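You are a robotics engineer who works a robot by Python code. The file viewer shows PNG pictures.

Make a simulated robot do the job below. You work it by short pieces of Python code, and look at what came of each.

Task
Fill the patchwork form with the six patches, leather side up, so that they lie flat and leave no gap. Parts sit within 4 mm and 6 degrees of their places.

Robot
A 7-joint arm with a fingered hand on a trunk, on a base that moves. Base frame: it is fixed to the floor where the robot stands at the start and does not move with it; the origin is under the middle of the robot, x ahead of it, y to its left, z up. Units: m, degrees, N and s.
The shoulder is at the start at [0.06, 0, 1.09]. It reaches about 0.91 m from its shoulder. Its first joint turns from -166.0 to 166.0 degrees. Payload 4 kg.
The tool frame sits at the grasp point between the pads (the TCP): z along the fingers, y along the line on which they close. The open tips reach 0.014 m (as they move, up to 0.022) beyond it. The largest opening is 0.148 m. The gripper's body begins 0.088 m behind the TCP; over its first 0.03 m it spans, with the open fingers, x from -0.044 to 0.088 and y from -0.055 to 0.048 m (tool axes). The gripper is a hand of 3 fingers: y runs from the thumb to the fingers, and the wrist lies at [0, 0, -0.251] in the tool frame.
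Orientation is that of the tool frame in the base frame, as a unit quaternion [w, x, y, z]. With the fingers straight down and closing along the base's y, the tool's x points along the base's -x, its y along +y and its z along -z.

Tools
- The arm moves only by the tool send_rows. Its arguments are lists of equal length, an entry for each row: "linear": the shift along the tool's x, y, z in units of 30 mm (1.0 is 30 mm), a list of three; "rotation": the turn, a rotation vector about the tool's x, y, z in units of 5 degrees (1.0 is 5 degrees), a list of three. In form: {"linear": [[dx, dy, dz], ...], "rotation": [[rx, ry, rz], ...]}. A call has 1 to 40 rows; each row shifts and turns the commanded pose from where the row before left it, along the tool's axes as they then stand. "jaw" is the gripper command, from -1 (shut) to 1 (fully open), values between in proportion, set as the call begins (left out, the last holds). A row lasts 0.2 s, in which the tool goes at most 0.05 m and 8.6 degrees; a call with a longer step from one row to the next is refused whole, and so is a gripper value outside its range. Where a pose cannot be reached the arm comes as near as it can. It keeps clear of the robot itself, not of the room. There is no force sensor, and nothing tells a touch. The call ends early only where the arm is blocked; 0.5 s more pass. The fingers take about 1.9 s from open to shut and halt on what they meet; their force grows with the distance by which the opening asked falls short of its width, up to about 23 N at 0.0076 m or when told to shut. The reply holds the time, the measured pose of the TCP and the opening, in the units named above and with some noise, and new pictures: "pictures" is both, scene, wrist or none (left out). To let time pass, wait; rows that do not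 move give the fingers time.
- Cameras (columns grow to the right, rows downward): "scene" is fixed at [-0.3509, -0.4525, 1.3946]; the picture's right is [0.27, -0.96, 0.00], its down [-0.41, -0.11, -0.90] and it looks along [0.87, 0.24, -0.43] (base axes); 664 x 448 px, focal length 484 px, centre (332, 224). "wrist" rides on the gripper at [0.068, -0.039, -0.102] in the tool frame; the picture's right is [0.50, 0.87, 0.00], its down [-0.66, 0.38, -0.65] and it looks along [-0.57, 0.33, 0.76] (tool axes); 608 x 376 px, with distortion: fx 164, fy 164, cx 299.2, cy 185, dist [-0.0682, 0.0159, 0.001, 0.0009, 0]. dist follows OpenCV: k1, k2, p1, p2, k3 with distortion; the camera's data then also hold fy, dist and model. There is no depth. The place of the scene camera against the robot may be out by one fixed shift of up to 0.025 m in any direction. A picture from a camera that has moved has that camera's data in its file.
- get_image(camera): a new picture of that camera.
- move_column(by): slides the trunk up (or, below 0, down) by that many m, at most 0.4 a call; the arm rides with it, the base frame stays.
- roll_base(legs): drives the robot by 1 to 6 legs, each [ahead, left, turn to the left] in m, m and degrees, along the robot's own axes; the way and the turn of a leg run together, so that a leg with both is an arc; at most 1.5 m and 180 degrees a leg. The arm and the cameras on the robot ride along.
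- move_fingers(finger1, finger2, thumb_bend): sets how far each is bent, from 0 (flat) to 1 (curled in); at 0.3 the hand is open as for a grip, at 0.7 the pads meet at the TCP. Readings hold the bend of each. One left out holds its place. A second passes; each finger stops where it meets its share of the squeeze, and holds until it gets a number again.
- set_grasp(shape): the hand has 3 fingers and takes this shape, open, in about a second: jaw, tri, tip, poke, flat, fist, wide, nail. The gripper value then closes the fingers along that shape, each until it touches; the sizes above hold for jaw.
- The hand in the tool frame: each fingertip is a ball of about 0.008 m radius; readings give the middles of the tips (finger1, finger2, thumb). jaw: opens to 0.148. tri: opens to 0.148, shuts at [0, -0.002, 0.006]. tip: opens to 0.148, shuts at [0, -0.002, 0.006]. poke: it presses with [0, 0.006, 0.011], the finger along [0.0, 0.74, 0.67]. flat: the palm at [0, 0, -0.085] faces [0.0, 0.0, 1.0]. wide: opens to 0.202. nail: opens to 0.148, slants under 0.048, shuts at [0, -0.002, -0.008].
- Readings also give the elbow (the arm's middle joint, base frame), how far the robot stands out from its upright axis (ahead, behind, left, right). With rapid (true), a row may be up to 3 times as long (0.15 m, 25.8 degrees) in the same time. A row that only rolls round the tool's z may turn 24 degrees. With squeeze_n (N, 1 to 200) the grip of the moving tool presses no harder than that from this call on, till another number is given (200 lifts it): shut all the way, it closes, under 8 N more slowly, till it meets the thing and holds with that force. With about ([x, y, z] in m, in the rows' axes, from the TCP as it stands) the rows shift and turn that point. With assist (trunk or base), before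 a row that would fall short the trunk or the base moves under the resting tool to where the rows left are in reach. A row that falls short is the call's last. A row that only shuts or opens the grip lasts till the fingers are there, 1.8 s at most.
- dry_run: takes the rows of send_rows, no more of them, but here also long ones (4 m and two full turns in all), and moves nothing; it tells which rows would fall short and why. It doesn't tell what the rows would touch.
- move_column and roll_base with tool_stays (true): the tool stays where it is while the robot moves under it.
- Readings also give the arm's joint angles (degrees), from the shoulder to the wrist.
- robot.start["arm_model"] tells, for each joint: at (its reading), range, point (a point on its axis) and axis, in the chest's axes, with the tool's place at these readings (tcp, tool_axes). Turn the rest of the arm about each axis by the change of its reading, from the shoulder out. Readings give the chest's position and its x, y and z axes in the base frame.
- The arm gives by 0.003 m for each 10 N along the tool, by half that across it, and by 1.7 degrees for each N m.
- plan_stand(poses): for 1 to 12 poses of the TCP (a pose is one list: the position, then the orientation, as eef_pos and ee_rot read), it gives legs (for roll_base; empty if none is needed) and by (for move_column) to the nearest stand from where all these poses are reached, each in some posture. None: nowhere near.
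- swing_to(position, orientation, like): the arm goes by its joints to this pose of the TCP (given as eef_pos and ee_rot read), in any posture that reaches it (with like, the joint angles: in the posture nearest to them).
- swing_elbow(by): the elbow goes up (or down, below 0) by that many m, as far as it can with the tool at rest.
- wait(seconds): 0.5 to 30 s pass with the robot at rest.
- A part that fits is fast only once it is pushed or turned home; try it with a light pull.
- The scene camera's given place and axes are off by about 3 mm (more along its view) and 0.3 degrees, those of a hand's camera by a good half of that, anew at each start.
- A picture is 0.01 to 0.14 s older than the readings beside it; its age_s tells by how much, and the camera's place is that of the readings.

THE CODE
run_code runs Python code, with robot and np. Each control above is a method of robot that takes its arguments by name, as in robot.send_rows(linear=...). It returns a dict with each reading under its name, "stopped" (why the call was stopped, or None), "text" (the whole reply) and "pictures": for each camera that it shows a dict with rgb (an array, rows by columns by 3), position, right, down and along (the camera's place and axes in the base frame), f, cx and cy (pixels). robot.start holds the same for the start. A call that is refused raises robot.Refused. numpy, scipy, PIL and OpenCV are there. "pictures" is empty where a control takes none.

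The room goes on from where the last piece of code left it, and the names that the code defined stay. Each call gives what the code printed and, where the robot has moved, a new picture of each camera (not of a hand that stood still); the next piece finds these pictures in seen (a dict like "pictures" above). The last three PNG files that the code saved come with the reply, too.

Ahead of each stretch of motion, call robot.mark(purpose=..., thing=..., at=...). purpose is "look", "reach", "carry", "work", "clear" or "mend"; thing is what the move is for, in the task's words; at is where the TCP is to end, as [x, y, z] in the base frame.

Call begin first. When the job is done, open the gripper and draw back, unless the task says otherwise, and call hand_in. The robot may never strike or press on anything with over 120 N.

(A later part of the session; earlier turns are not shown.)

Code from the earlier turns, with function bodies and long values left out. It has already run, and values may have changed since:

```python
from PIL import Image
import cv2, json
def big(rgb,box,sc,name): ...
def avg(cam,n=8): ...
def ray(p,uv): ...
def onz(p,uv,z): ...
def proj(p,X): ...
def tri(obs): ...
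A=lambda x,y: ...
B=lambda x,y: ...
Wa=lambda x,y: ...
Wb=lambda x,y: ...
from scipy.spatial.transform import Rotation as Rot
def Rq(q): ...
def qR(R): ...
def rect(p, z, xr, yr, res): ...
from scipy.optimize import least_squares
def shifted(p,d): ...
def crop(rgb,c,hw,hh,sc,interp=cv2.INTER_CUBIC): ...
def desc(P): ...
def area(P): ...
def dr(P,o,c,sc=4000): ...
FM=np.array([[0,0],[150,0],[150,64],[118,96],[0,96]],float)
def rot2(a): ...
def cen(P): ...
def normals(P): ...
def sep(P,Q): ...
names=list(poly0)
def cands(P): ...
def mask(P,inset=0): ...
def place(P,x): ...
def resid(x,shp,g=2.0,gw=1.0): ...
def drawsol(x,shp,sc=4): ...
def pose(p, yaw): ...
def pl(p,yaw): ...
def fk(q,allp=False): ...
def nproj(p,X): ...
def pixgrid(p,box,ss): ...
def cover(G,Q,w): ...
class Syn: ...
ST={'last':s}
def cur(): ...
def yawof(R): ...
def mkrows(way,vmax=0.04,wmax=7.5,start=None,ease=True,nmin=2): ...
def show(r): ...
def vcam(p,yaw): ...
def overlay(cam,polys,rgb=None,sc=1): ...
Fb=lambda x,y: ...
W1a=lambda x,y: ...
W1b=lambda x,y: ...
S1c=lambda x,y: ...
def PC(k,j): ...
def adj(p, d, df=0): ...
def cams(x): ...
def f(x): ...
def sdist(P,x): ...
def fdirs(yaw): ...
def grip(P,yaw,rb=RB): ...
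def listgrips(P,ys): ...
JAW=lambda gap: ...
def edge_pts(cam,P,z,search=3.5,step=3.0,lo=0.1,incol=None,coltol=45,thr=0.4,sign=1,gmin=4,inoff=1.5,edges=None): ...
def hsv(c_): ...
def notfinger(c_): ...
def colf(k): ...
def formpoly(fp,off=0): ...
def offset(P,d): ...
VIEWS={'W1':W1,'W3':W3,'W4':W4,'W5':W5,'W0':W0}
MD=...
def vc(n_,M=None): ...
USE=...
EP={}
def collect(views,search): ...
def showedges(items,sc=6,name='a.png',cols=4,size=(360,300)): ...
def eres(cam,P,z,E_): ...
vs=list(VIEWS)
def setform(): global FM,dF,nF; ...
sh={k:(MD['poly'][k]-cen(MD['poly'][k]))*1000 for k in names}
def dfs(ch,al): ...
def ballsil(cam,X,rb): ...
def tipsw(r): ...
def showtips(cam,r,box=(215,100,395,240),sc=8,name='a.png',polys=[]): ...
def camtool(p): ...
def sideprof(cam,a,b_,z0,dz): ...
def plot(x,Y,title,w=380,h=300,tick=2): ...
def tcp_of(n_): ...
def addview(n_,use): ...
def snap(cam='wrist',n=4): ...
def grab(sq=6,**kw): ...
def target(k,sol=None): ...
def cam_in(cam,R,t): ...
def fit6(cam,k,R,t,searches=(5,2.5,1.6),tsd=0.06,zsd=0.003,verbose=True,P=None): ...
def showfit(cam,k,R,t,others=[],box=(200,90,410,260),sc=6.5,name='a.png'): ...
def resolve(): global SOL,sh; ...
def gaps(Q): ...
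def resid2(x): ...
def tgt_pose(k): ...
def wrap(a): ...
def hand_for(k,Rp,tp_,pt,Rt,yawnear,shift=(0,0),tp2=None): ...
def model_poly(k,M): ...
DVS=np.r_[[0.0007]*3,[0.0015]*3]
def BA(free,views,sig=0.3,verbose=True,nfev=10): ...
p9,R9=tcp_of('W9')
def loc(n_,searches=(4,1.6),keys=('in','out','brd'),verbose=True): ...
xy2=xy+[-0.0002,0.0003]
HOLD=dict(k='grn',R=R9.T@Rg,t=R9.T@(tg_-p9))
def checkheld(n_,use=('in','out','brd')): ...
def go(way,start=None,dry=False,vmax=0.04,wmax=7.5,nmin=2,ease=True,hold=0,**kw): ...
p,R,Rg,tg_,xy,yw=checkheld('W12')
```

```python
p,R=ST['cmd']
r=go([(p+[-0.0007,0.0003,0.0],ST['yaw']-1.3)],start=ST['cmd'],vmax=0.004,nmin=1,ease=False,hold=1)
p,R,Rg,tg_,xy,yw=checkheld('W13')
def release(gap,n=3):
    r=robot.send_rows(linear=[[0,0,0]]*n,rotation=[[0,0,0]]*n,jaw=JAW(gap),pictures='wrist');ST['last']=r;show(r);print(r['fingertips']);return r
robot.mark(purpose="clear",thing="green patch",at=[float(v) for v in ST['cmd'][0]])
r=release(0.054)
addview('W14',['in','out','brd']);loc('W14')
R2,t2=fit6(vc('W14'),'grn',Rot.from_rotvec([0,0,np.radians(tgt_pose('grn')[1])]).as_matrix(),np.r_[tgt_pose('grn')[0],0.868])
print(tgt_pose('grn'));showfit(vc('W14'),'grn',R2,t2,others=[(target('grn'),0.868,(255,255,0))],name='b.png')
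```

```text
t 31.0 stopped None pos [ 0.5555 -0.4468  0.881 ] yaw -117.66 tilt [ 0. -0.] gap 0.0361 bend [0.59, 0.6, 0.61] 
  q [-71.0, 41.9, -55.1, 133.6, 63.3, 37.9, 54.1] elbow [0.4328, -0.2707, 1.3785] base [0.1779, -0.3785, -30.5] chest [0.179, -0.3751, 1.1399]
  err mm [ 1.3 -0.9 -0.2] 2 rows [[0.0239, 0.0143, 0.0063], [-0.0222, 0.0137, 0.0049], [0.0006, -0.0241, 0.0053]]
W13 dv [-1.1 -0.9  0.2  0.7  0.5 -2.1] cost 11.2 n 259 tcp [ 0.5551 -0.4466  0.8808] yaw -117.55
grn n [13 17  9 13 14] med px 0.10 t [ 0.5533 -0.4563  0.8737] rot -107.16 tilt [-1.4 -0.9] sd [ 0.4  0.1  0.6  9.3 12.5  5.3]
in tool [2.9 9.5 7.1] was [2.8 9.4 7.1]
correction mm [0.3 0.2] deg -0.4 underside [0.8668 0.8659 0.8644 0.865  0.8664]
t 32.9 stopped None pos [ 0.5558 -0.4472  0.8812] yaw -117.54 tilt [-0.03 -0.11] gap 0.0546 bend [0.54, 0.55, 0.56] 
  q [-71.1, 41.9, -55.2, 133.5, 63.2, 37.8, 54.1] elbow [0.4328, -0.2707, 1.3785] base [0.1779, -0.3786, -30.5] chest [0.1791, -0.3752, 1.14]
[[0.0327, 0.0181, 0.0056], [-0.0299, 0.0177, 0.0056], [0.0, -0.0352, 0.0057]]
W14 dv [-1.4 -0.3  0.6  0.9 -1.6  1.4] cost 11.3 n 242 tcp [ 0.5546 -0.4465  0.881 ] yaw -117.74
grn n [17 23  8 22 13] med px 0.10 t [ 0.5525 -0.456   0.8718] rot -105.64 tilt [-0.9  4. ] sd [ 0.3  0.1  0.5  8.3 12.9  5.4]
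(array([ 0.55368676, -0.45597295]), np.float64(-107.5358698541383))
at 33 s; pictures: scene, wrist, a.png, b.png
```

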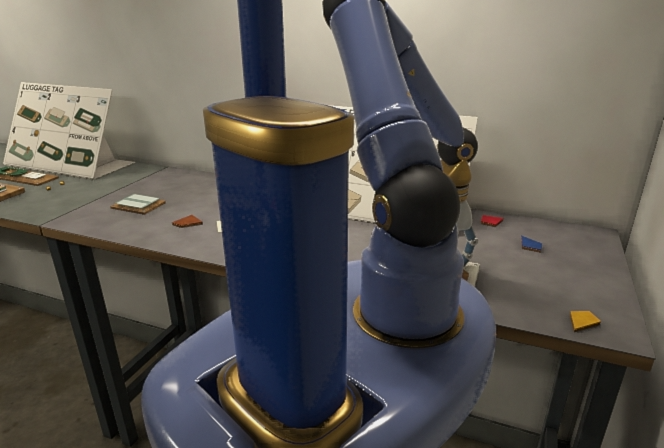

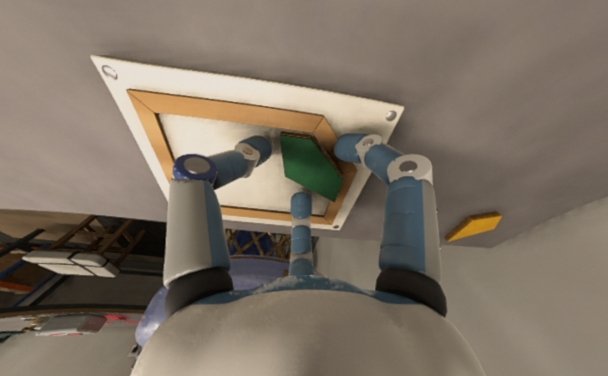

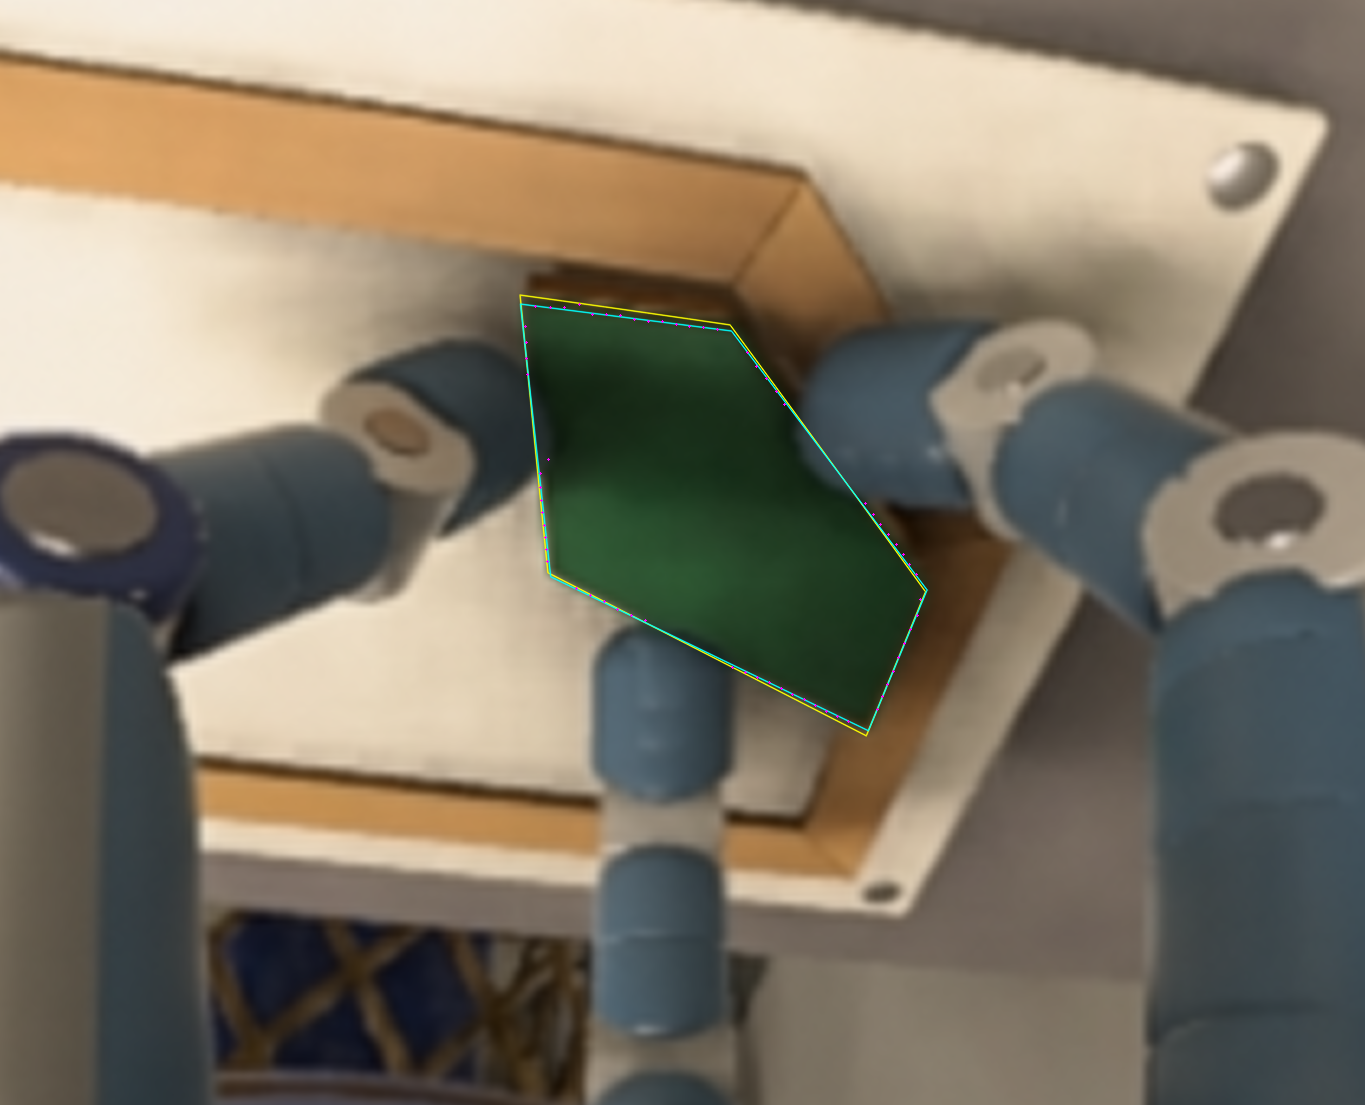

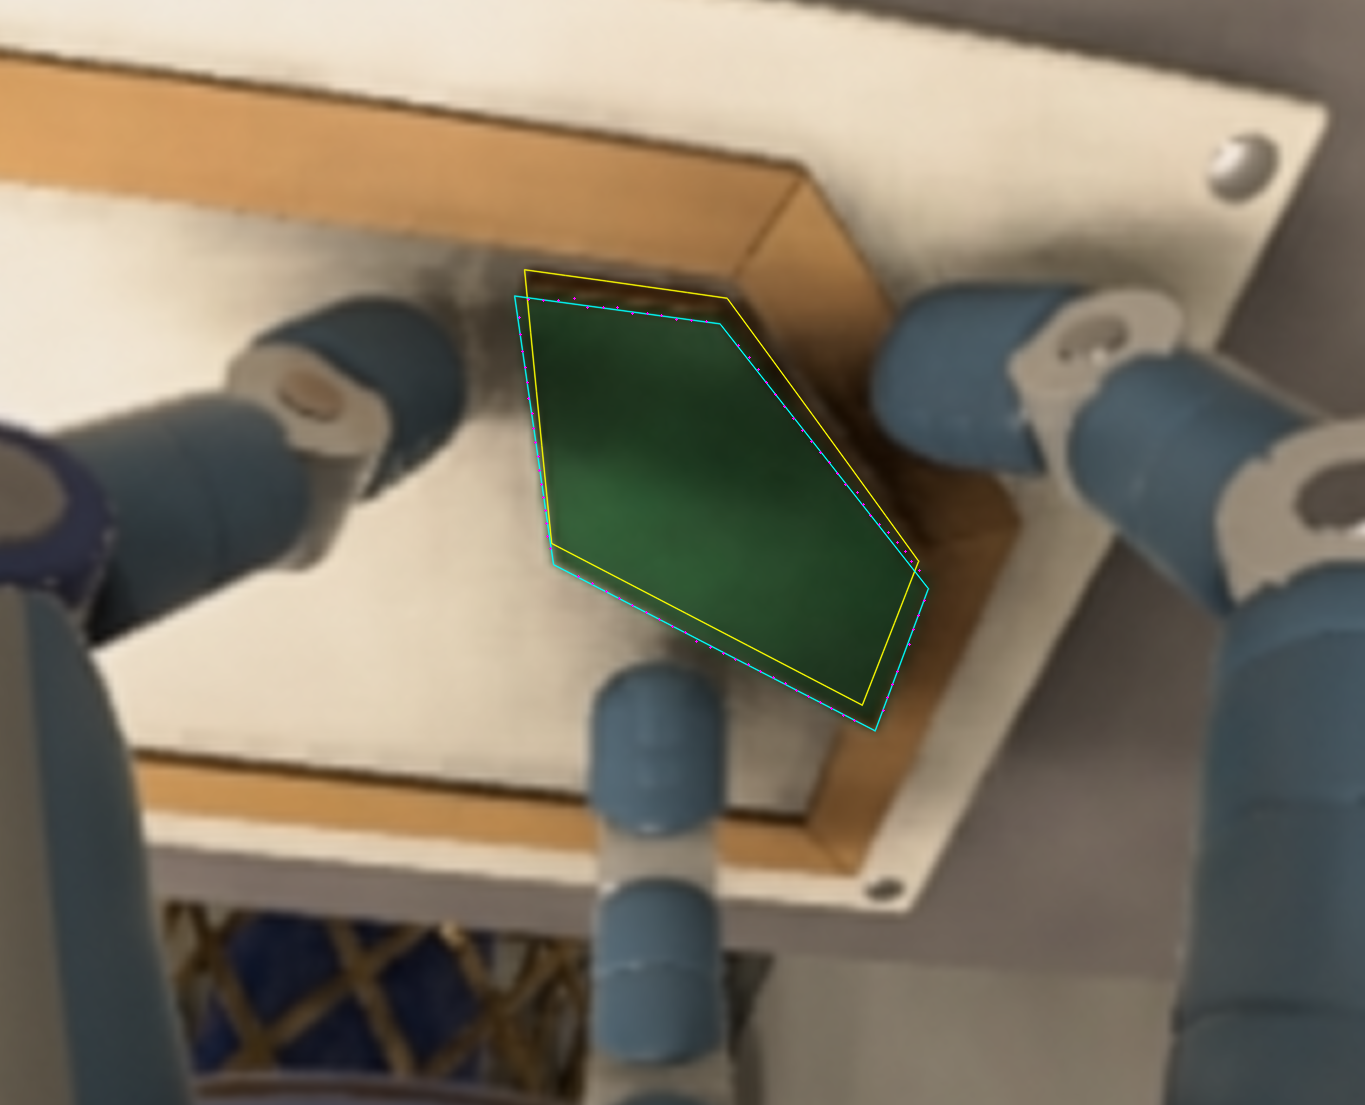

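```python
def gam(rgb,g=0.5): return 255*(np.clip(np.asarray(rgb,float),0,255)/255)**g
W=VIEWS['W14'];W['rgb']=snap(n=12)['rgb']
big(gam(W['rgb']),(260,105,380,230),10,'a.png')
def toform(X): return (np.asarray(X)[...,:2]-MD['fp'][:2])@rot2(MD['fp'][2])*1000
def fromform(U): return np.asarray(U,float)/1000@rot2(MD['fp'][2]).T+MD['fp'][:2]
Vt=np.c_[sh['grn']/1000,np.zeros(5)]@R2.T+t2;Vb=np.c_[sh['grn']/1000,np.full(5,-.008)]@R2.T+t2
print(Vt.round(4));print('underside in form',toform(Vb).round(1).tolist(),Vb[:,2].round(4),'\nform',FM.round(1).tolist(),'\ntarget',toform(target('grn')).round(1).tolist())
```

```text
[[ 0.5829 -0.4295  0.8705]
 [ 0.5448 -0.4334  0.8701]
 [ 0.5173 -0.4817  0.8731]
 [ 0.5455 -0.4836  0.8736]
 [ 0.5812 -0.4526  0.8721]]
underside in form [[92.9, 94.9], [101.0, 57.4], [152.0, 35.3], [150.7, 63.6], [116.1, 95.7]] [0.8625 0.8622 0.8651 0.8657 0.8641] 
form [[0.0, 0.0], [151.1, 0.0], [151.1, 63.9], [117.0, 97.8], [0.0, 97.8]] 
target [[93.1, 96.8], [99.9, 59.1], [150.1, 35.3], [149.9, 63.7], [116.3, 96.9]]
at 33 s; pictures: a.png
```

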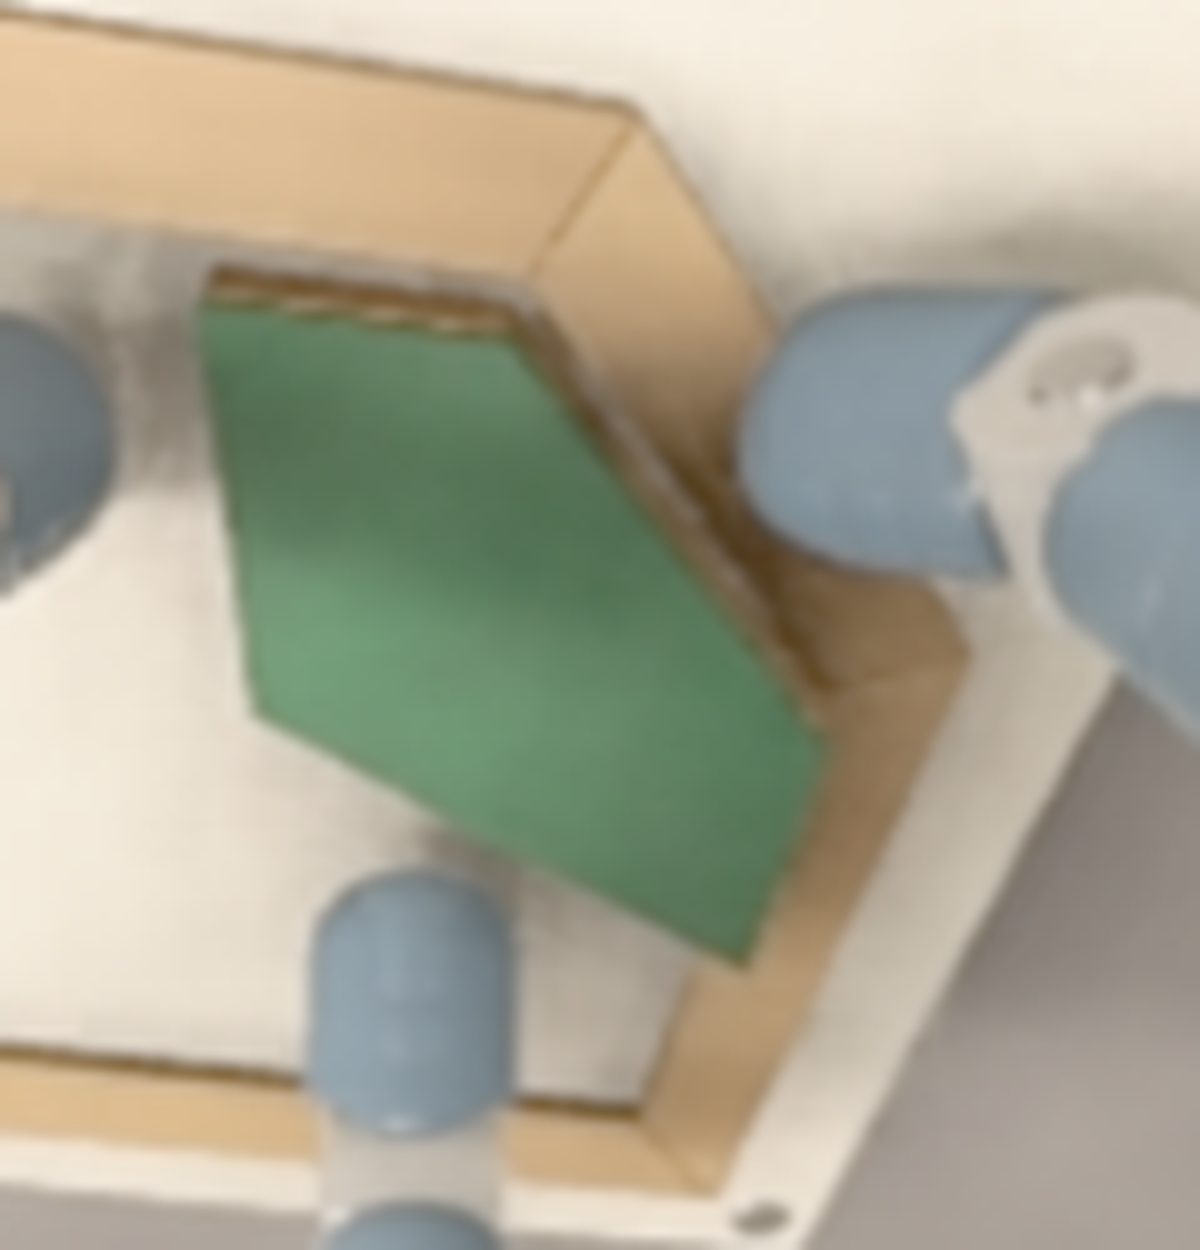

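```python
p,R=tcp_of('W14');yw=yawof(R);TP=np.array(ST['last']['fingertips'])
def tcp_for(i,U,yaw): return fromform(U)-(pose((0,0,0),yaw)[1]@TP[i])[:2]
a1=tcp_for(0,(162.5,43),yw);a2=tcp_for(0,(156.8,43),yw);zz=0.8815
for a in(a1,a2):
    T_=np.r_[a,zz]+TP@pose((0,0,0),yw)[1].T;print(toform(T_).round(1).tolist(),[round((sdist(Vt[:,:2],x[:2])[0]-0.008)*1000,1) for x in T_])
robot.mark(purpose="mend",thing="green patch",at=[float(a2[0]),float(a2[1]),zz])
r=go([((*p[:2],zz+0.013),yw),((*a1,zz+0.013),yw),((*a1,zz),yw)],start=(p,R),vmax=0.012,hold=1)
addview('W15',['in','out','brd']);loc('W15')
R3,t3=fit6(vc('W15'),'grn',R2,t2);showtips(vc('W15'),dict(eef_pos=tcp_of('W15')[0],ee_rot=qR(tcp_of('W15')[1]),fingertips=r['fingertips']),box=(200,60,400,240),sc=6.5,polys=[(Vt[:,:2],0.872,(0,255,255))])
print(toform(tcp_of('W15')[0]+TP@tcp_of('W15')[1].T).round(1))
```

```text
[[162.5, 43.0], [139.2, -15.1], [100.9, 32.1]] [np.float64(3.4), np.float64(43.7), np.float64(14.9)]
[[156.8, 43.0], [133.5, -15.1], [95.2, 32.1]] [np.float64(-2.3), np.float64(45.3), np.float64(17.1)]
t 35.1 stopped None pos [ 0.505  -0.4619  0.881 ] yaw -117.54 tilt [-0.11  0.03] gap 0.0537 bend [0.56, 0.55, 0.56] 
  q [-68.0, 36.3, -54.5, 142.9, 66.2, 31.8, 44.3] elbow [0.421, -0.299, 1.3994] base [0.1779, -0.3785, -30.5] chest [0.179, -0.3751, 1.1399]
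  err mm [ 1.6  0.4 -0.5] 10 rows [[0.0299, 0.0172, 0.0065], [-0.0299, 0.0177, 0.0056], [0.0, -0.0352, 0.0057]]
W15 dv [-0.6 -0.4  1.1 -0.6 -1.   4.6] cost 26.3 n 226 tcp [ 0.5031 -0.4621  0.8814] yaw -117.84
grn n [30 30 16 30 18] med px 0.06 t [ 0.5525 -0.4558  0.871 ] rot -105.41 tilt [2.  3.5] sd [ 0.1  0.1  0.3 11.  16.8  2.6]
Traceback (most recent call last):
  File "code47", line 10, in <module>
    R3,t3=fit6(vc('W15'),'grn',R2,t2);showtips(vc('W15'),dict(eef_pos=tcp_of('W15')[0],ee_rot=qR(tcp_of('W15')[1]),fingertips=r['fingertips']),box=(200,60,400,240),sc=6.5,polys=[(Vt[:,:2],0.872,(0,255,255))])
                                      ~~~~~~~~^^^^^^^^^^^^^^^^^^^^^^^^^^^^^^^^^^^^^^^^^^^^^^^^^^^^^^^^^^^^^^^^^^^^^^^^^^^^^^^^^^^^^^^^^^^^^^^^^^^^^^^^^^^^^^^^^^^^^^^^^^^^^^^^^^^^^^^^^^^^^^^^^^^^^^^^^^^^^^^^^^
  File "code29", line 10, in showtips
    Image.fromarray(im[box[1]*sc:box[3]*sc,box[0]*sc:box[2]*sc]).save(name)
                    ~~^^^^^^^^^^^^^^^^^^^^^^^^^^^^^^^^^^^^^^^^^
TypeError: slice indices must be integers or None or have an __index__ method
at 35 s; pictures: scene, wrist
```

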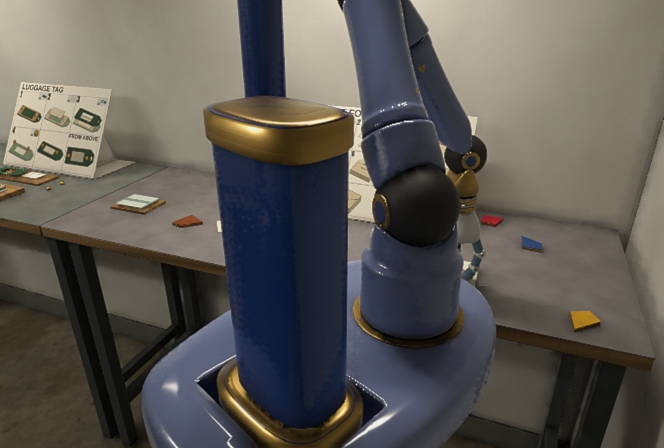

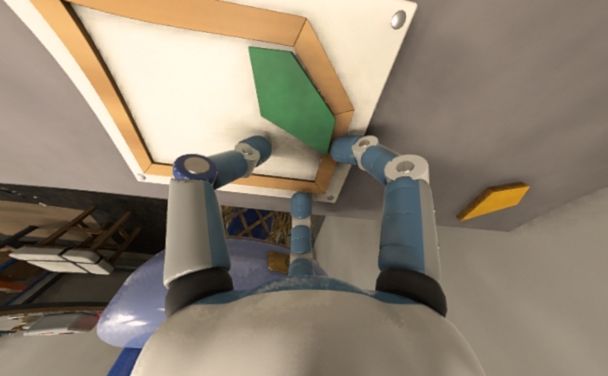

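```python
def showtips(n_,box=(200,60,400,240),sc=6,name='a.png',polys=[],tips=None,g=1):
    cam=vc(n_);p,R=tcp_of(n_);im=overlay(cam,polys,rgb=gam(cam['rgb'],g),sc=sc)
    for X in p+np.array(VIEWS[n_]['r']['fingertips'] if tips is None else tips)@R.T:cv2.polylines(im,[((ballsil(cam,X,0.008)*sc-.5)*16).astype(np.int32)],True,(255,255,0),1,cv2.LINE_AA,4)
    Image.fromarray(im[box[1]*sc:box[3]*sc,box[0]*sc:box[2]*sc]).save(name)
def verts(k,R,t,dz=0): return np.c_[sh[k]/1000,np.full(len(sh[k]),dz)]@R.T+t
TP=np.array(ST['last']['fingertips']);p,R=tcp_of('W15')
print('tips',toform(p+TP@R.T).round(1).tolist(),'top',toform(verts('grn',R3,t3)).round(1).tolist(),'under',toform(verts('grn',R3,t3,-.008)).round(1).tolist(),verts('grn',R3,t3,-.008)[:,2].round(4))
showtips('W15',box=(210,10,410,220),g=0.7)
```

```text
tips [[160.5, 40.4], [139.0, -15.4], [100.8, 31.8]] top [[92.1, 94.5], [100.2, 57.1], [151.2, 35.2], [149.9, 63.5], [115.3, 95.5]] under [[92.6, 94.3], [100.7, 56.8], [151.7, 35.0], [150.5, 63.3], [115.8, 95.2]] [0.8604 0.862  0.8659 0.865  0.8618]
at 35 s; pictures: a.png
```

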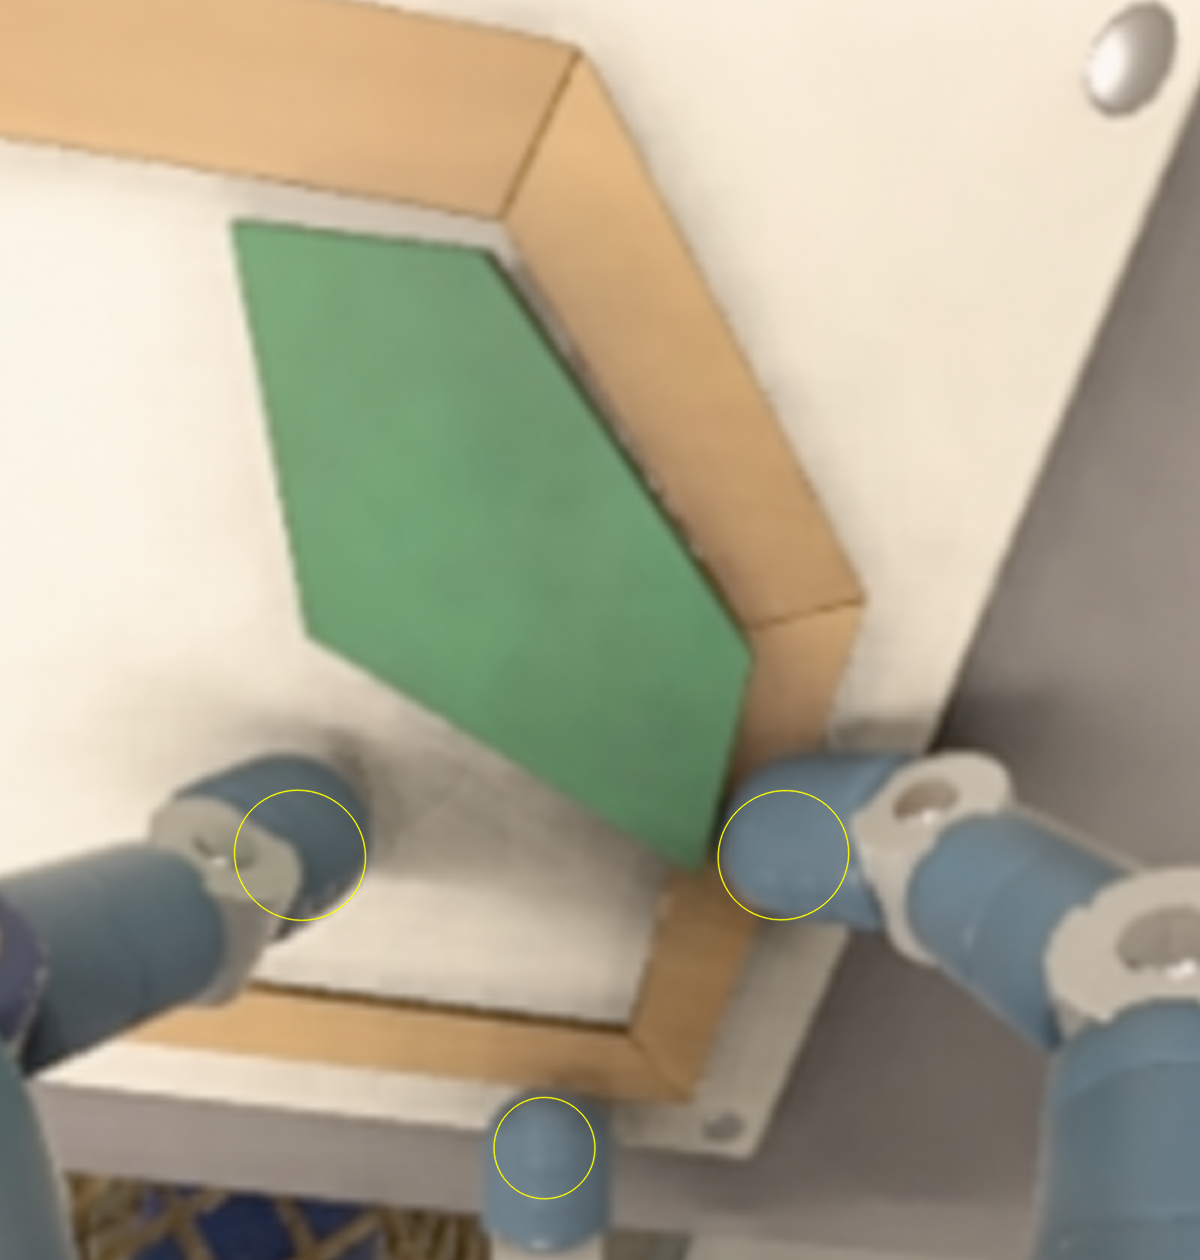

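```python
def fvec(du,dv,dz=0): return np.r_[rot2(MD['fp'][2])@[du,dv],dz]/1000
def rel(moves,**kw):
    p,R=ST['cmd'];way=[];y=ST['yaw']
    for m in moves:
        p=p+fvec(*m[:3]);y=y+(m[3] if len(m)>3 else 0);way.append((p,y))
    return go(way,start=ST['cmd'],**kw)
def placed(n_,k,R0_=None,t0=None,**kw):
    c_,a=tgt_pose(k)
    if R0_ is None:R0_=Rot.from_rotvec([0,0,np.radians(a)]).as_matrix();t0=np.r_[c_,0.869]
    R,t=fit6(vc(n_),k,R0_,t0,**kw)
    print('  off mm (u,v)',(toform(t)-toform(c_)).round(1),'deg %.1f'%wrap(np.degrees(np.arctan2(R[1,0],R[0,0]))-a),'under',toform(verts(k,R,t,-.008)).round(1).tolist(),(verts(k,R,t,-.008)[:,2]*1000).round(1))
    return R,t
r=rel([(-3.3,0,0.6)],vmax=0.002,nmin=2,ease=False,hold=1)
addview('W16',['in','out','brd']);loc('W16');R3,t3=placed('W16','grn')
showtips('W16',box=(210,10,410,220),g=0.7,polys=[(verts('grn',R3,t3)[:,:2],t3[2],(0,255,255))])
```

```text
t 36.0 stopped None pos [ 0.5043 -0.4572  0.8817] yaw -117.54 tilt [ 0. -0.] gap 0.0537 bend [0.56, 0.55, 0.56] 
  q [-68.9, 36.2, -54.6, 142.9, 65.9, 31.8, 45.3] elbow [0.4197, -0.2959, 1.4017] base [0.1779, -0.3785, -30.5] chest [0.1791, -0.3752, 1.1399]
  err mm [ 0.5  1.8 -0.4] 3 rows [[0.0299, 0.0172, 0.0065], [-0.0299, 0.0177, 0.0056], [0.0, -0.0352, 0.0057]]
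W16 dv [-1.  -0.4  0.2  2.5 -2.3  2.2] cost 25.3 n 231 tcp [ 0.5031 -0.4581  0.8818] yaw -117.84
grn n [30 30 14 30 17] med px 0.09 t [ 0.5517 -0.4538  0.8689] rot -107.83 tilt [0.4 1.4] sd [ 0.1  0.1  0.3 12.6 20.5  3.3]
  off mm (u,v) [-1.9 -2.3] deg -0.3 under [[91.5, 94.7], [98.1, 56.9], [148.2, 32.9], [148.1, 61.2], [114.7, 94.6]] [860.  860.4 861.8 861.6 860.6]
at 36 s; pictures: scene, wrist, a.png
```

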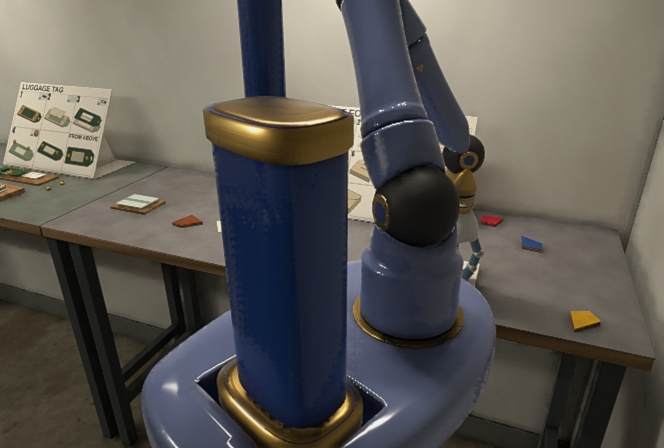

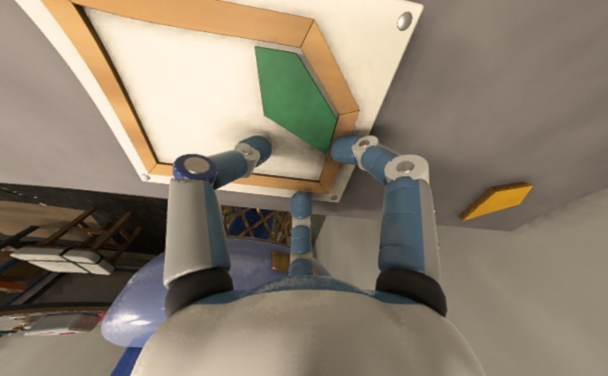

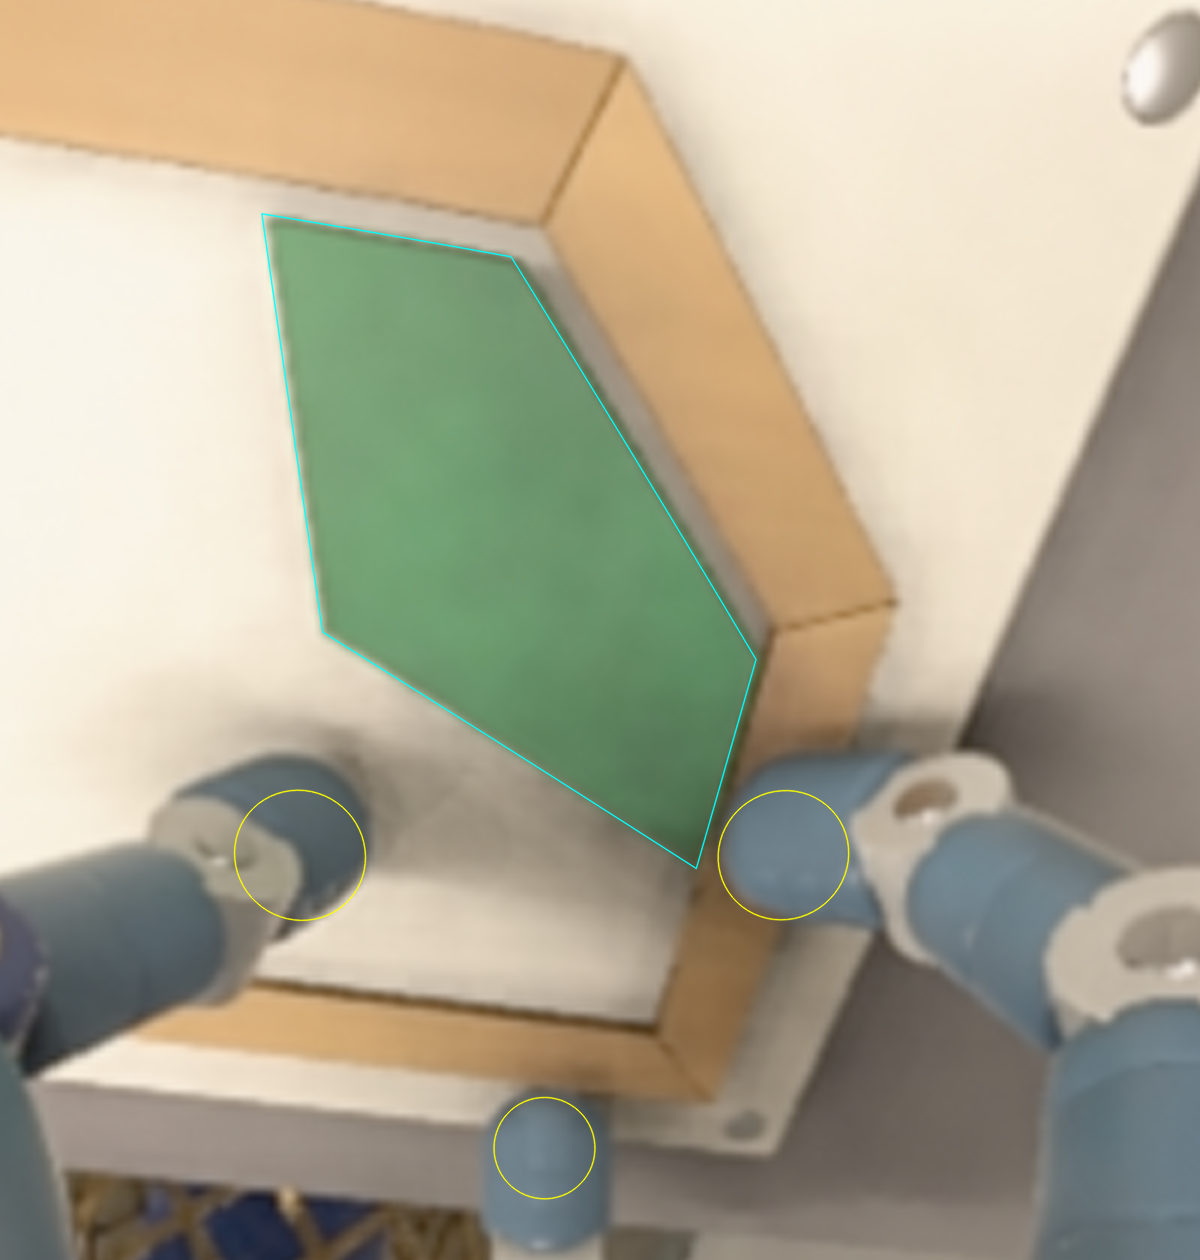

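```python
def tipsform(n_):
    p,R=tcp_of(n_);return toform(p+np.array(VIEWS[n_]['r']['fingertips'])@R.T)
th=tipsform('W16')[2];print(tipsform('W16').round(1))
d=np.array([np.cos(np.radians(48)),np.sin(np.radians(48))]);c0=np.array([104.4,47.2])
m1=c0-3*d-th;m2=8.2*d
robot.mark(purpose="work",thing="green patch",at=[float(v) for v in ST['cmd'][0]+fvec(*(m1+m2))])
r=rel([(*m1,0),(*m2,0)],vmax=0.005,hold=1)
addview('W17',['in','out','brd']);loc('W17');R3,t3=placed('W17','grn');print(tipsform('W17').round(1))
showtips('W17',box=(210,30,410,220),g=0.7,polys=[(verts('grn',R3,t3)[:,:2],t3[2],(0,255,255))])
```

```text
[[156.6  40. ]
 [135.  -15.8]
 [ 96.8  31.4]]
t 37.8 stopped None pos [ 0.522  -0.4701  0.8827] yaw -117.29 tilt [-0.08  0.14] gap 0.0535 bend [0.56, 0.55, 0.55] 
  q [-66.3, 38.2, -54.5, 139.0, 64.0, 34.3, 46.0] elbow [0.4288, -0.2995, 1.3923] base [0.1779, -0.3785, -30.4] chest [0.1786, -0.3749, 1.1399]
  err mm [-0.1  2.1  0.6] 8 rows [[0.0299, 0.0172, 0.0065], [-0.0299, 0.0177, 0.0056], [0.0, -0.0352, 0.0057]]
W17 dv [-1.4  0.3  0.  -0.  -1.5  2.5] cost 29.8 n 272 tcp [ 0.5211 -0.4704  0.882 ] yaw -117.54
grn n [26 22 12 30 16] med px 0.08 t [ 0.5542 -0.4564  0.8696] rot -108.14 tilt [-1.4 -1.1] sd [ 0.1  0.1  0.5 10.9 17.6  5.1]
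  off mm (u,v) [0.4 0.6] deg -0.6 under [[93.6, 97.9], [100.0, 60.1], [150.0, 35.8], [150.1, 64.1], [116.8, 97.7]] [862.9 861.9 860.3 860.9 862.4]
[[166.6  59.3]
 [145.4   3.4]
 [106.9  50.4]]
at 38 s; pictures: scene, wrist, a.png
```

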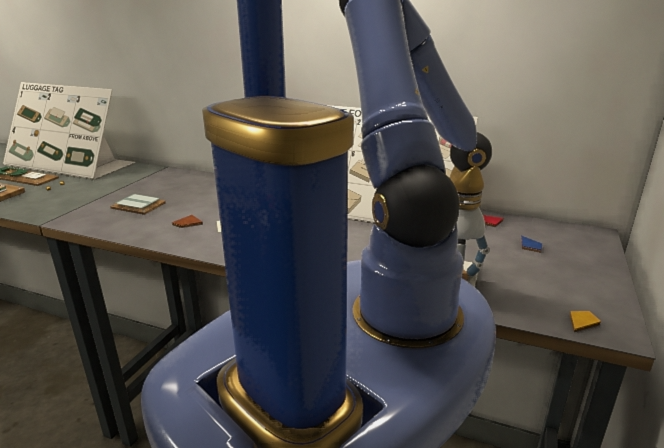

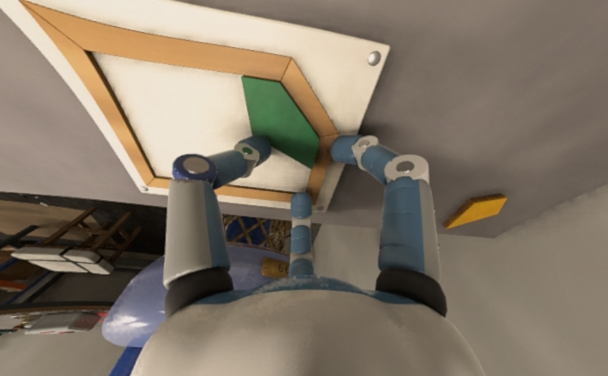

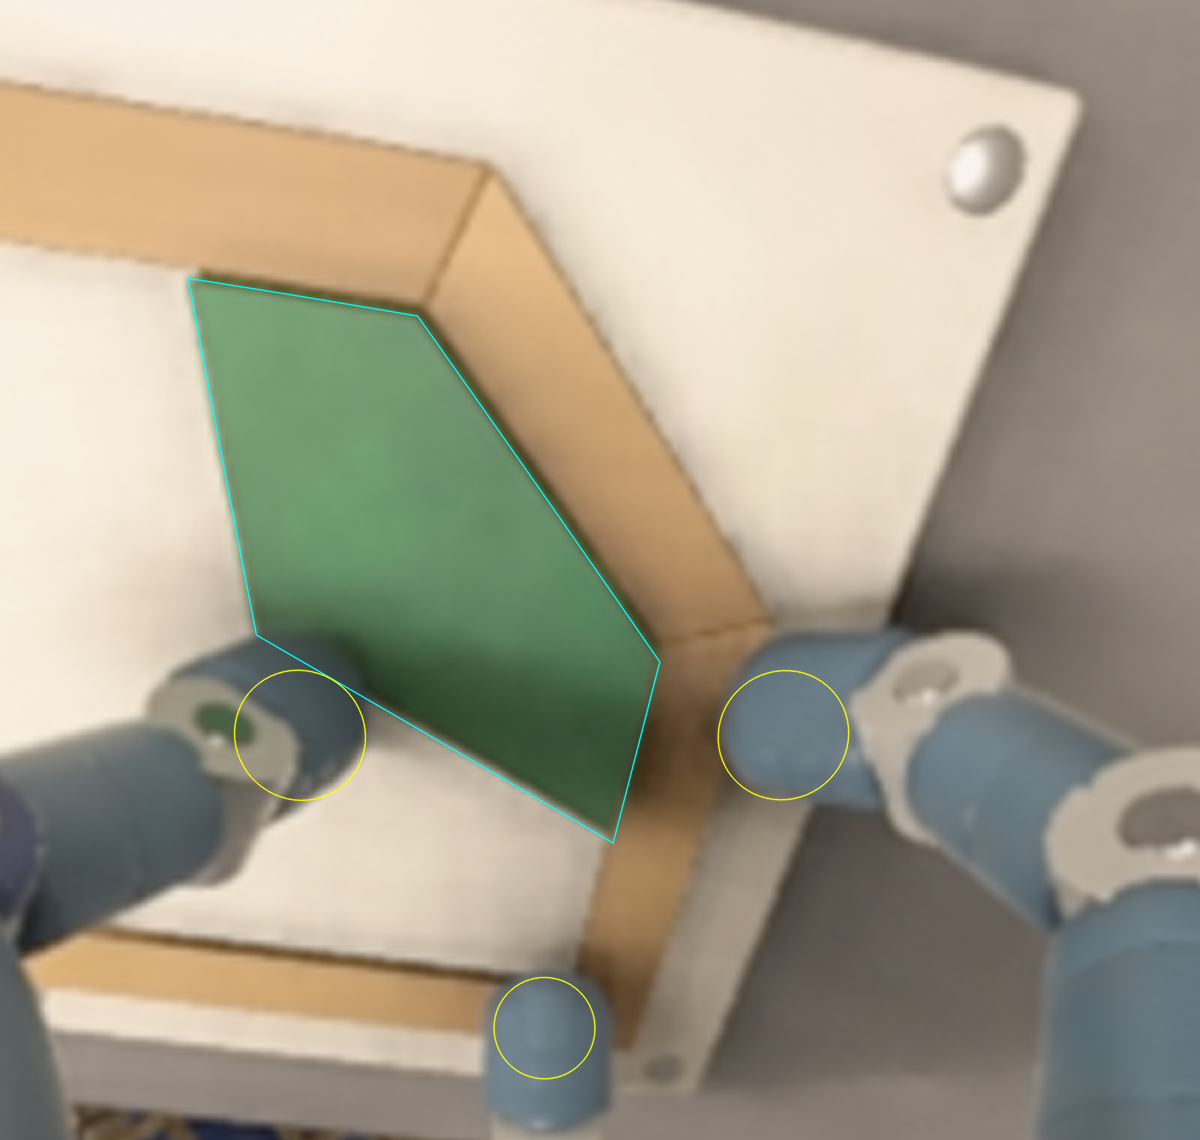

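```python
PL={'grn':toform(verts('grn',R3,t3))}
for n_ in('W15','W17'):vs.append(n_)
USE['W15'].append('yel');USE['W17'].append('yel');USE['W9'].append('yel');collect(['W9','W15','W17'],2.5)
BA(names,vs,verbose=False);collect(['W9','W15','W17'],1.6);BA(names,vs);resolve()
def placed_tips(k,g,yaw,r=None):
    c_,a=tgt_pose(k);T_=g['c']+fdirs(yaw)*(g['r'] if r is None else r)
    return toform((T_-cen(MD['poly'][k]))@rot2(np.radians(a)).T+c_)
for y in range(-72,-50,3):
    g=grip(MD['poly']['yel'],y,0.0076);T_=placed_tips('yel',g,y);T2=placed_tips('yel',g,y,g['r']+0.003)
    print(y,'r %.1f'%(g['r']*1000),g['ang'],g['marg'],T_.round(1).tolist(),'to green',[round(sdist(PL['grn'],x)[0],1) for x in (T_[2],T2[2],T_[0],T_[1])])
print(toform(target('yel')).round(1).tolist(),tgt_pose('yel'))
```

```text
cost 168.8 2427 mount [-1.47  0.04 -0.66  0.37  0.95 -1.12  0.27] +- [0.22 0.71 0.79 1.15 1.08 1.12 1.63] 
zt 0.8577+-1.1 zr 0.8645 zb 0.8597 rw 0.0132 fp [ 0.4989 -0.3277 -1.6801  0.151   0.0978  0.034   0.0331] -96.26 bd [-0.0295  0.1803 -0.0291  0.1267]
yel [ 0.4543 -0.7018] v0 52.8° |60.8|  v1 99.2° |32.9|  v2 99.1° |34.9|  v3 108.8° |54.5|  A=1888
grn [ 0.6106 -0.6868] v0 80.0° |38.4|  v1 125.4° |55.6|  v2 64.2° |28.3|  v3 135.2° |47.3|  v4 135.1° |23.2|  A=2056
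blu [ 0.7431 -0.6366] v0 99.1° |40.6|  v1 91.8° |32.4|  v2 113.9° |56.2|  v3 55.2° |57.5|  A=1985
red [ 0.8572 -0.549 ] v0 100.7° |38.1|  v1 101.3° |50.5|  v2 69.4° |56.4|  v3 88.6° |41.1|  A=2103
blk [ 0.6767 -0.1695] v0 89.3° |40.2|  v1 108.7° |49.7|  v2 80.7° |56.1|  v3 81.4° |56.2|  A=2505
brn [0.6466 0.2183] v0 125.8° |53.6|  v1 72.3° |58.0|  v2 81.9° |62.4|  v3 80.0° |34.5|  A=2540
{'W1': [0.1, -0.4, -0.2, -0.0, 0.3, 1.3], 'W3': [0.1, 0.2, 0.3, -0.4, 0.6, -0.8], 'W4': [-0.9, -0.4, 0.5, 0.0, -0.9, 0.1], 'W5': [-0.5, 0.7, -0.7, 0.2, 2.0, -4.2], 'W0': [0.2, 0.0, 0.4, -0.2, 1.2, 0.2], 'W6': [0.8, 0.1, 1.0, -0.3, -0.8, 1.6], 'W8': [-0.4, 0.1, -1.4, -0.1, -1.4, 1.5], 'W9': [0.4, -0.2, -1.1, 1.1, 0.7, -2.6], 'W15': [0.1, -0.6, 0.9, -0.4, -0.3, 1.4], 'W17': [-0.8, 0.2, -0.2, 0.1, -1.1, 1.2]}
-72 r 29.6 [ 29. -12. -20.] [ 5.2 12.8 22.2] [[50.2, 92.4], [101.0, 85.1], [69.3, 44.7]] to green [np.float64(34.3), np.float64(36.1), np.float64(44.0), np.float64(-5.0)]
-69 r 29.6 [ 26. -15. -23.] [ 7.4 12.3 24.6] [[49.8, 90.2], [100.9, 85.6], [71.4, 43.6]] to green [np.float64(33.0), np.float64(34.8), np.float64(44.6), np.float64(-5.0)]
-66 r 29.7 [ 23. -18. -26.] [ 9.6 11.9 27. ] [[49.5, 87.9], [100.8, 86.0], [73.5, 42.5]] to green [np.float64(31.8), np.float64(33.6), np.float64(45.3), np.float64(-5.0)]
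-63 r 29.8 [ 20. -21. -29.] [11.9 11.4 25.2] [[49.2, 85.7], [100.8, 86.5], [75.6, 41.4]] to green [np.float64(30.7), np.float64(32.5), np.float64(46.0), np.float64(-5.0)]
-60 r 30.0 [ 17. -24. -32.] [14.2 10.9 22.7] [[48.8, 83.5], [100.7, 87.0], [77.8, 40.3]] to green [np.float64(29.7), np.float64(31.6), np.float64(46.7), np.float64(-5.0)]
-57 r 30.3 [ 14. -27. -35.] [16.5 10.4 20.3] [[48.5, 81.2], [100.6, 87.5], [80.0, 39.2]] to green [np.float64(28.9), np.float64(30.9), np.float64(47.5), np.float64(-5.0)]
-54 r 30.7 [ 11. -30. -38.] [16.1  9.9 17.7] [[48.1, 78.8], [100.5, 88.0], [82.2, 38.0]] to green [np.float64(28.3), np.float64(30.3), np.float64(48.2), np.float64(-5.0)]
-51 r 31.2 [  8. -33. -41.] [13.6  9.4 15.1] [[47.7, 76.4], [100.4, 88.5], [84.5, 36.8]] to green [np.float64(27.9), np.float64(30.0), np.float64(49.0), np.float64(-5.0)]
[[101.5, 36.5], [91.4, 96.5], [58.5, 96.3], [53.2, 61.8]] (array([ 0.56093141, -0.4126243 ]), np.float64(57.61955179923965))
at 38 s; pictures: none, as the robot has not moved
```

```python
for y in range(-120,-100,3):
    g=grip(MD['poly']['blu'],y,0.0074);print(y,'r %.1f'%(g['r']*1000),g['ang'],g['edge'],g['marg'],placed_tips('blu',g,y).round(1).tolist())
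ZG=MD['zt']-0.008+0.016+0.0028
yb=-110;g=grip(MD['poly']['blu'],yb,0.0074);print(g['c'],ZG)
p,R=tcp_of('W17')
way=[(p+fvec(-1,-1.5,24),ST['yaw']),((*g['c'],0.912),yb),((*g['c'],ZG),yb)]
go(way,start=(p,R),dry=True)
robot.mark(purpose="reach",thing="blue patch",at=[float(g['c'][0]),float(g['c'][1]),float(ZG)])
r=go(way,start=(p,R),vmax=0.032,hold=1,jaw=JAW(0.058))
def pickview(n_,k,yaw,others=()):
    addview(n_,[k,*others]);vs.append(n_)
    for se in (4.5,1.8): collect([n_],se);BA(names,vs,sig=0.6 if se>3 else 0.3,verbose=False,nfev=8)
    resolve();p,R=tcp_of(n_);g=grip(MD['poly'][k],yawof(R),0.0074)
    print(k,desc(MD['poly'][k]),'n',np.bincount(EP[n_,k][:,0].astype(int)),'\ndv',(MD['dv'][n_]*1000).round(1),'tcp',p.round(4),'zt %.4f'%MD['zt'],'grip off mm',((g['c']-p[:2])*1000).round(1),'r %.1f'%(g['r']*1000),g['ang'],g['marg'])
    showtips(n_,box=(200,90,410,250),polys=[(MD['poly'][k],MD['zt'],(0,255,255))],g=0.7)
    HOLD.update(k=k,R=R.T.copy(),t=R.T@(np.r_[cen(MD['poly'][k]),MD['zt']]-p));HOLD['R0'],HOLD['t0']=HOLD['R'].copy(),HOLD['t'].copy()
    return g,p,R
g,p,R=pickview('W18','blu',yb)
```

```text
-120 r 30.2 [ 23. -11.  28.] [2, 0, 3] [ 6.8 18.9 23.9] [[147.4, 43.0], [130.6, -6.5], [96.1, 32.8]]
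-117 r 29.9 [ 20. -14.  25.] [2, 0, 3] [ 7.6 16.9 26.1] [[146.7, 43.3], [132.6, -6.5], [96.5, 30.6]]
-114 r 29.7 [ 17. -17.  22.] [2, 0, 3] [ 8.4 14.9 28.3] [[146.0, 43.7], [134.6, -6.5], [96.9, 28.5]]
-111 r 29.6 [ 14. -20.  19.] [2, 0, 3] [ 9.1 13.  27.1] [[145.3, 44.0], [136.6, -6.4], [97.2, 26.3]]
-108 r 29.5 [ 11. -23.  16.] [2, 0, 3] [ 9.9 11.  24.9] [[144.6, 44.4], [138.5, -6.4], [97.6, 24.2]]
-105 r 29.6 [  8. -26.  13.] [2, 0, 3] [10.7  9.  22.8] [[143.9, 44.7], [140.5, -6.4], [97.9, 22.1]]
-102 r 29.7 [  5. -29.  10.] [2, 0, 3] [11.5  7.1 20.6] [[143.1, 45.0], [142.5, -6.4], [98.3, 19.9]]
[ 0.7395935  -0.63739336] 0.8684927817610113
11 every row is in reach
fingertips at the last pose, as now bent (base frame): [[0.763, -0.666, 0.862], [0.707, -0.646, 0.863], [0.753, -0.607, 0.862]]
t 40.9 stopped None pos [ 0.7435 -0.6374  0.8693] yaw -110.51 tilt [-0.45  0.08] gap 0.0588 bend [0.54, 0.54, 0.54] 
  q [-33.8, 66.7, -50.4, 76.2, 53.1, 62.0, 56.0] elbow [0.5501, -0.4166, 1.2523] base [0.1779, -0.3785, -30.5] chest [0.179, -0.3752, 1.1401]
  err mm [ 3.9 -0.   0.8] 14 rows [[0.0325, 0.0177, 0.0065], [-0.0325, 0.0192, 0.0061], [0.0, -0.0367, 0.006]]
blu v0 99.4° |40.9|  v1 90.3° |32.7|  v2 114.7° |55.5|  v3 55.6° |56.8|  A=1969 n [11  8 18 16] 
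dv [-0.2 -0.1 -0.4  0.  -0.3  0.1] tcp [ 0.7421 -0.6389  0.8679] zt 0.8578 grip off mm [-3.   1.4] r 29.5 [ 14. -21.  19.] [ 8.8 12.9 26.5]
at 41 s; pictures: scene, wrist, a.png
```

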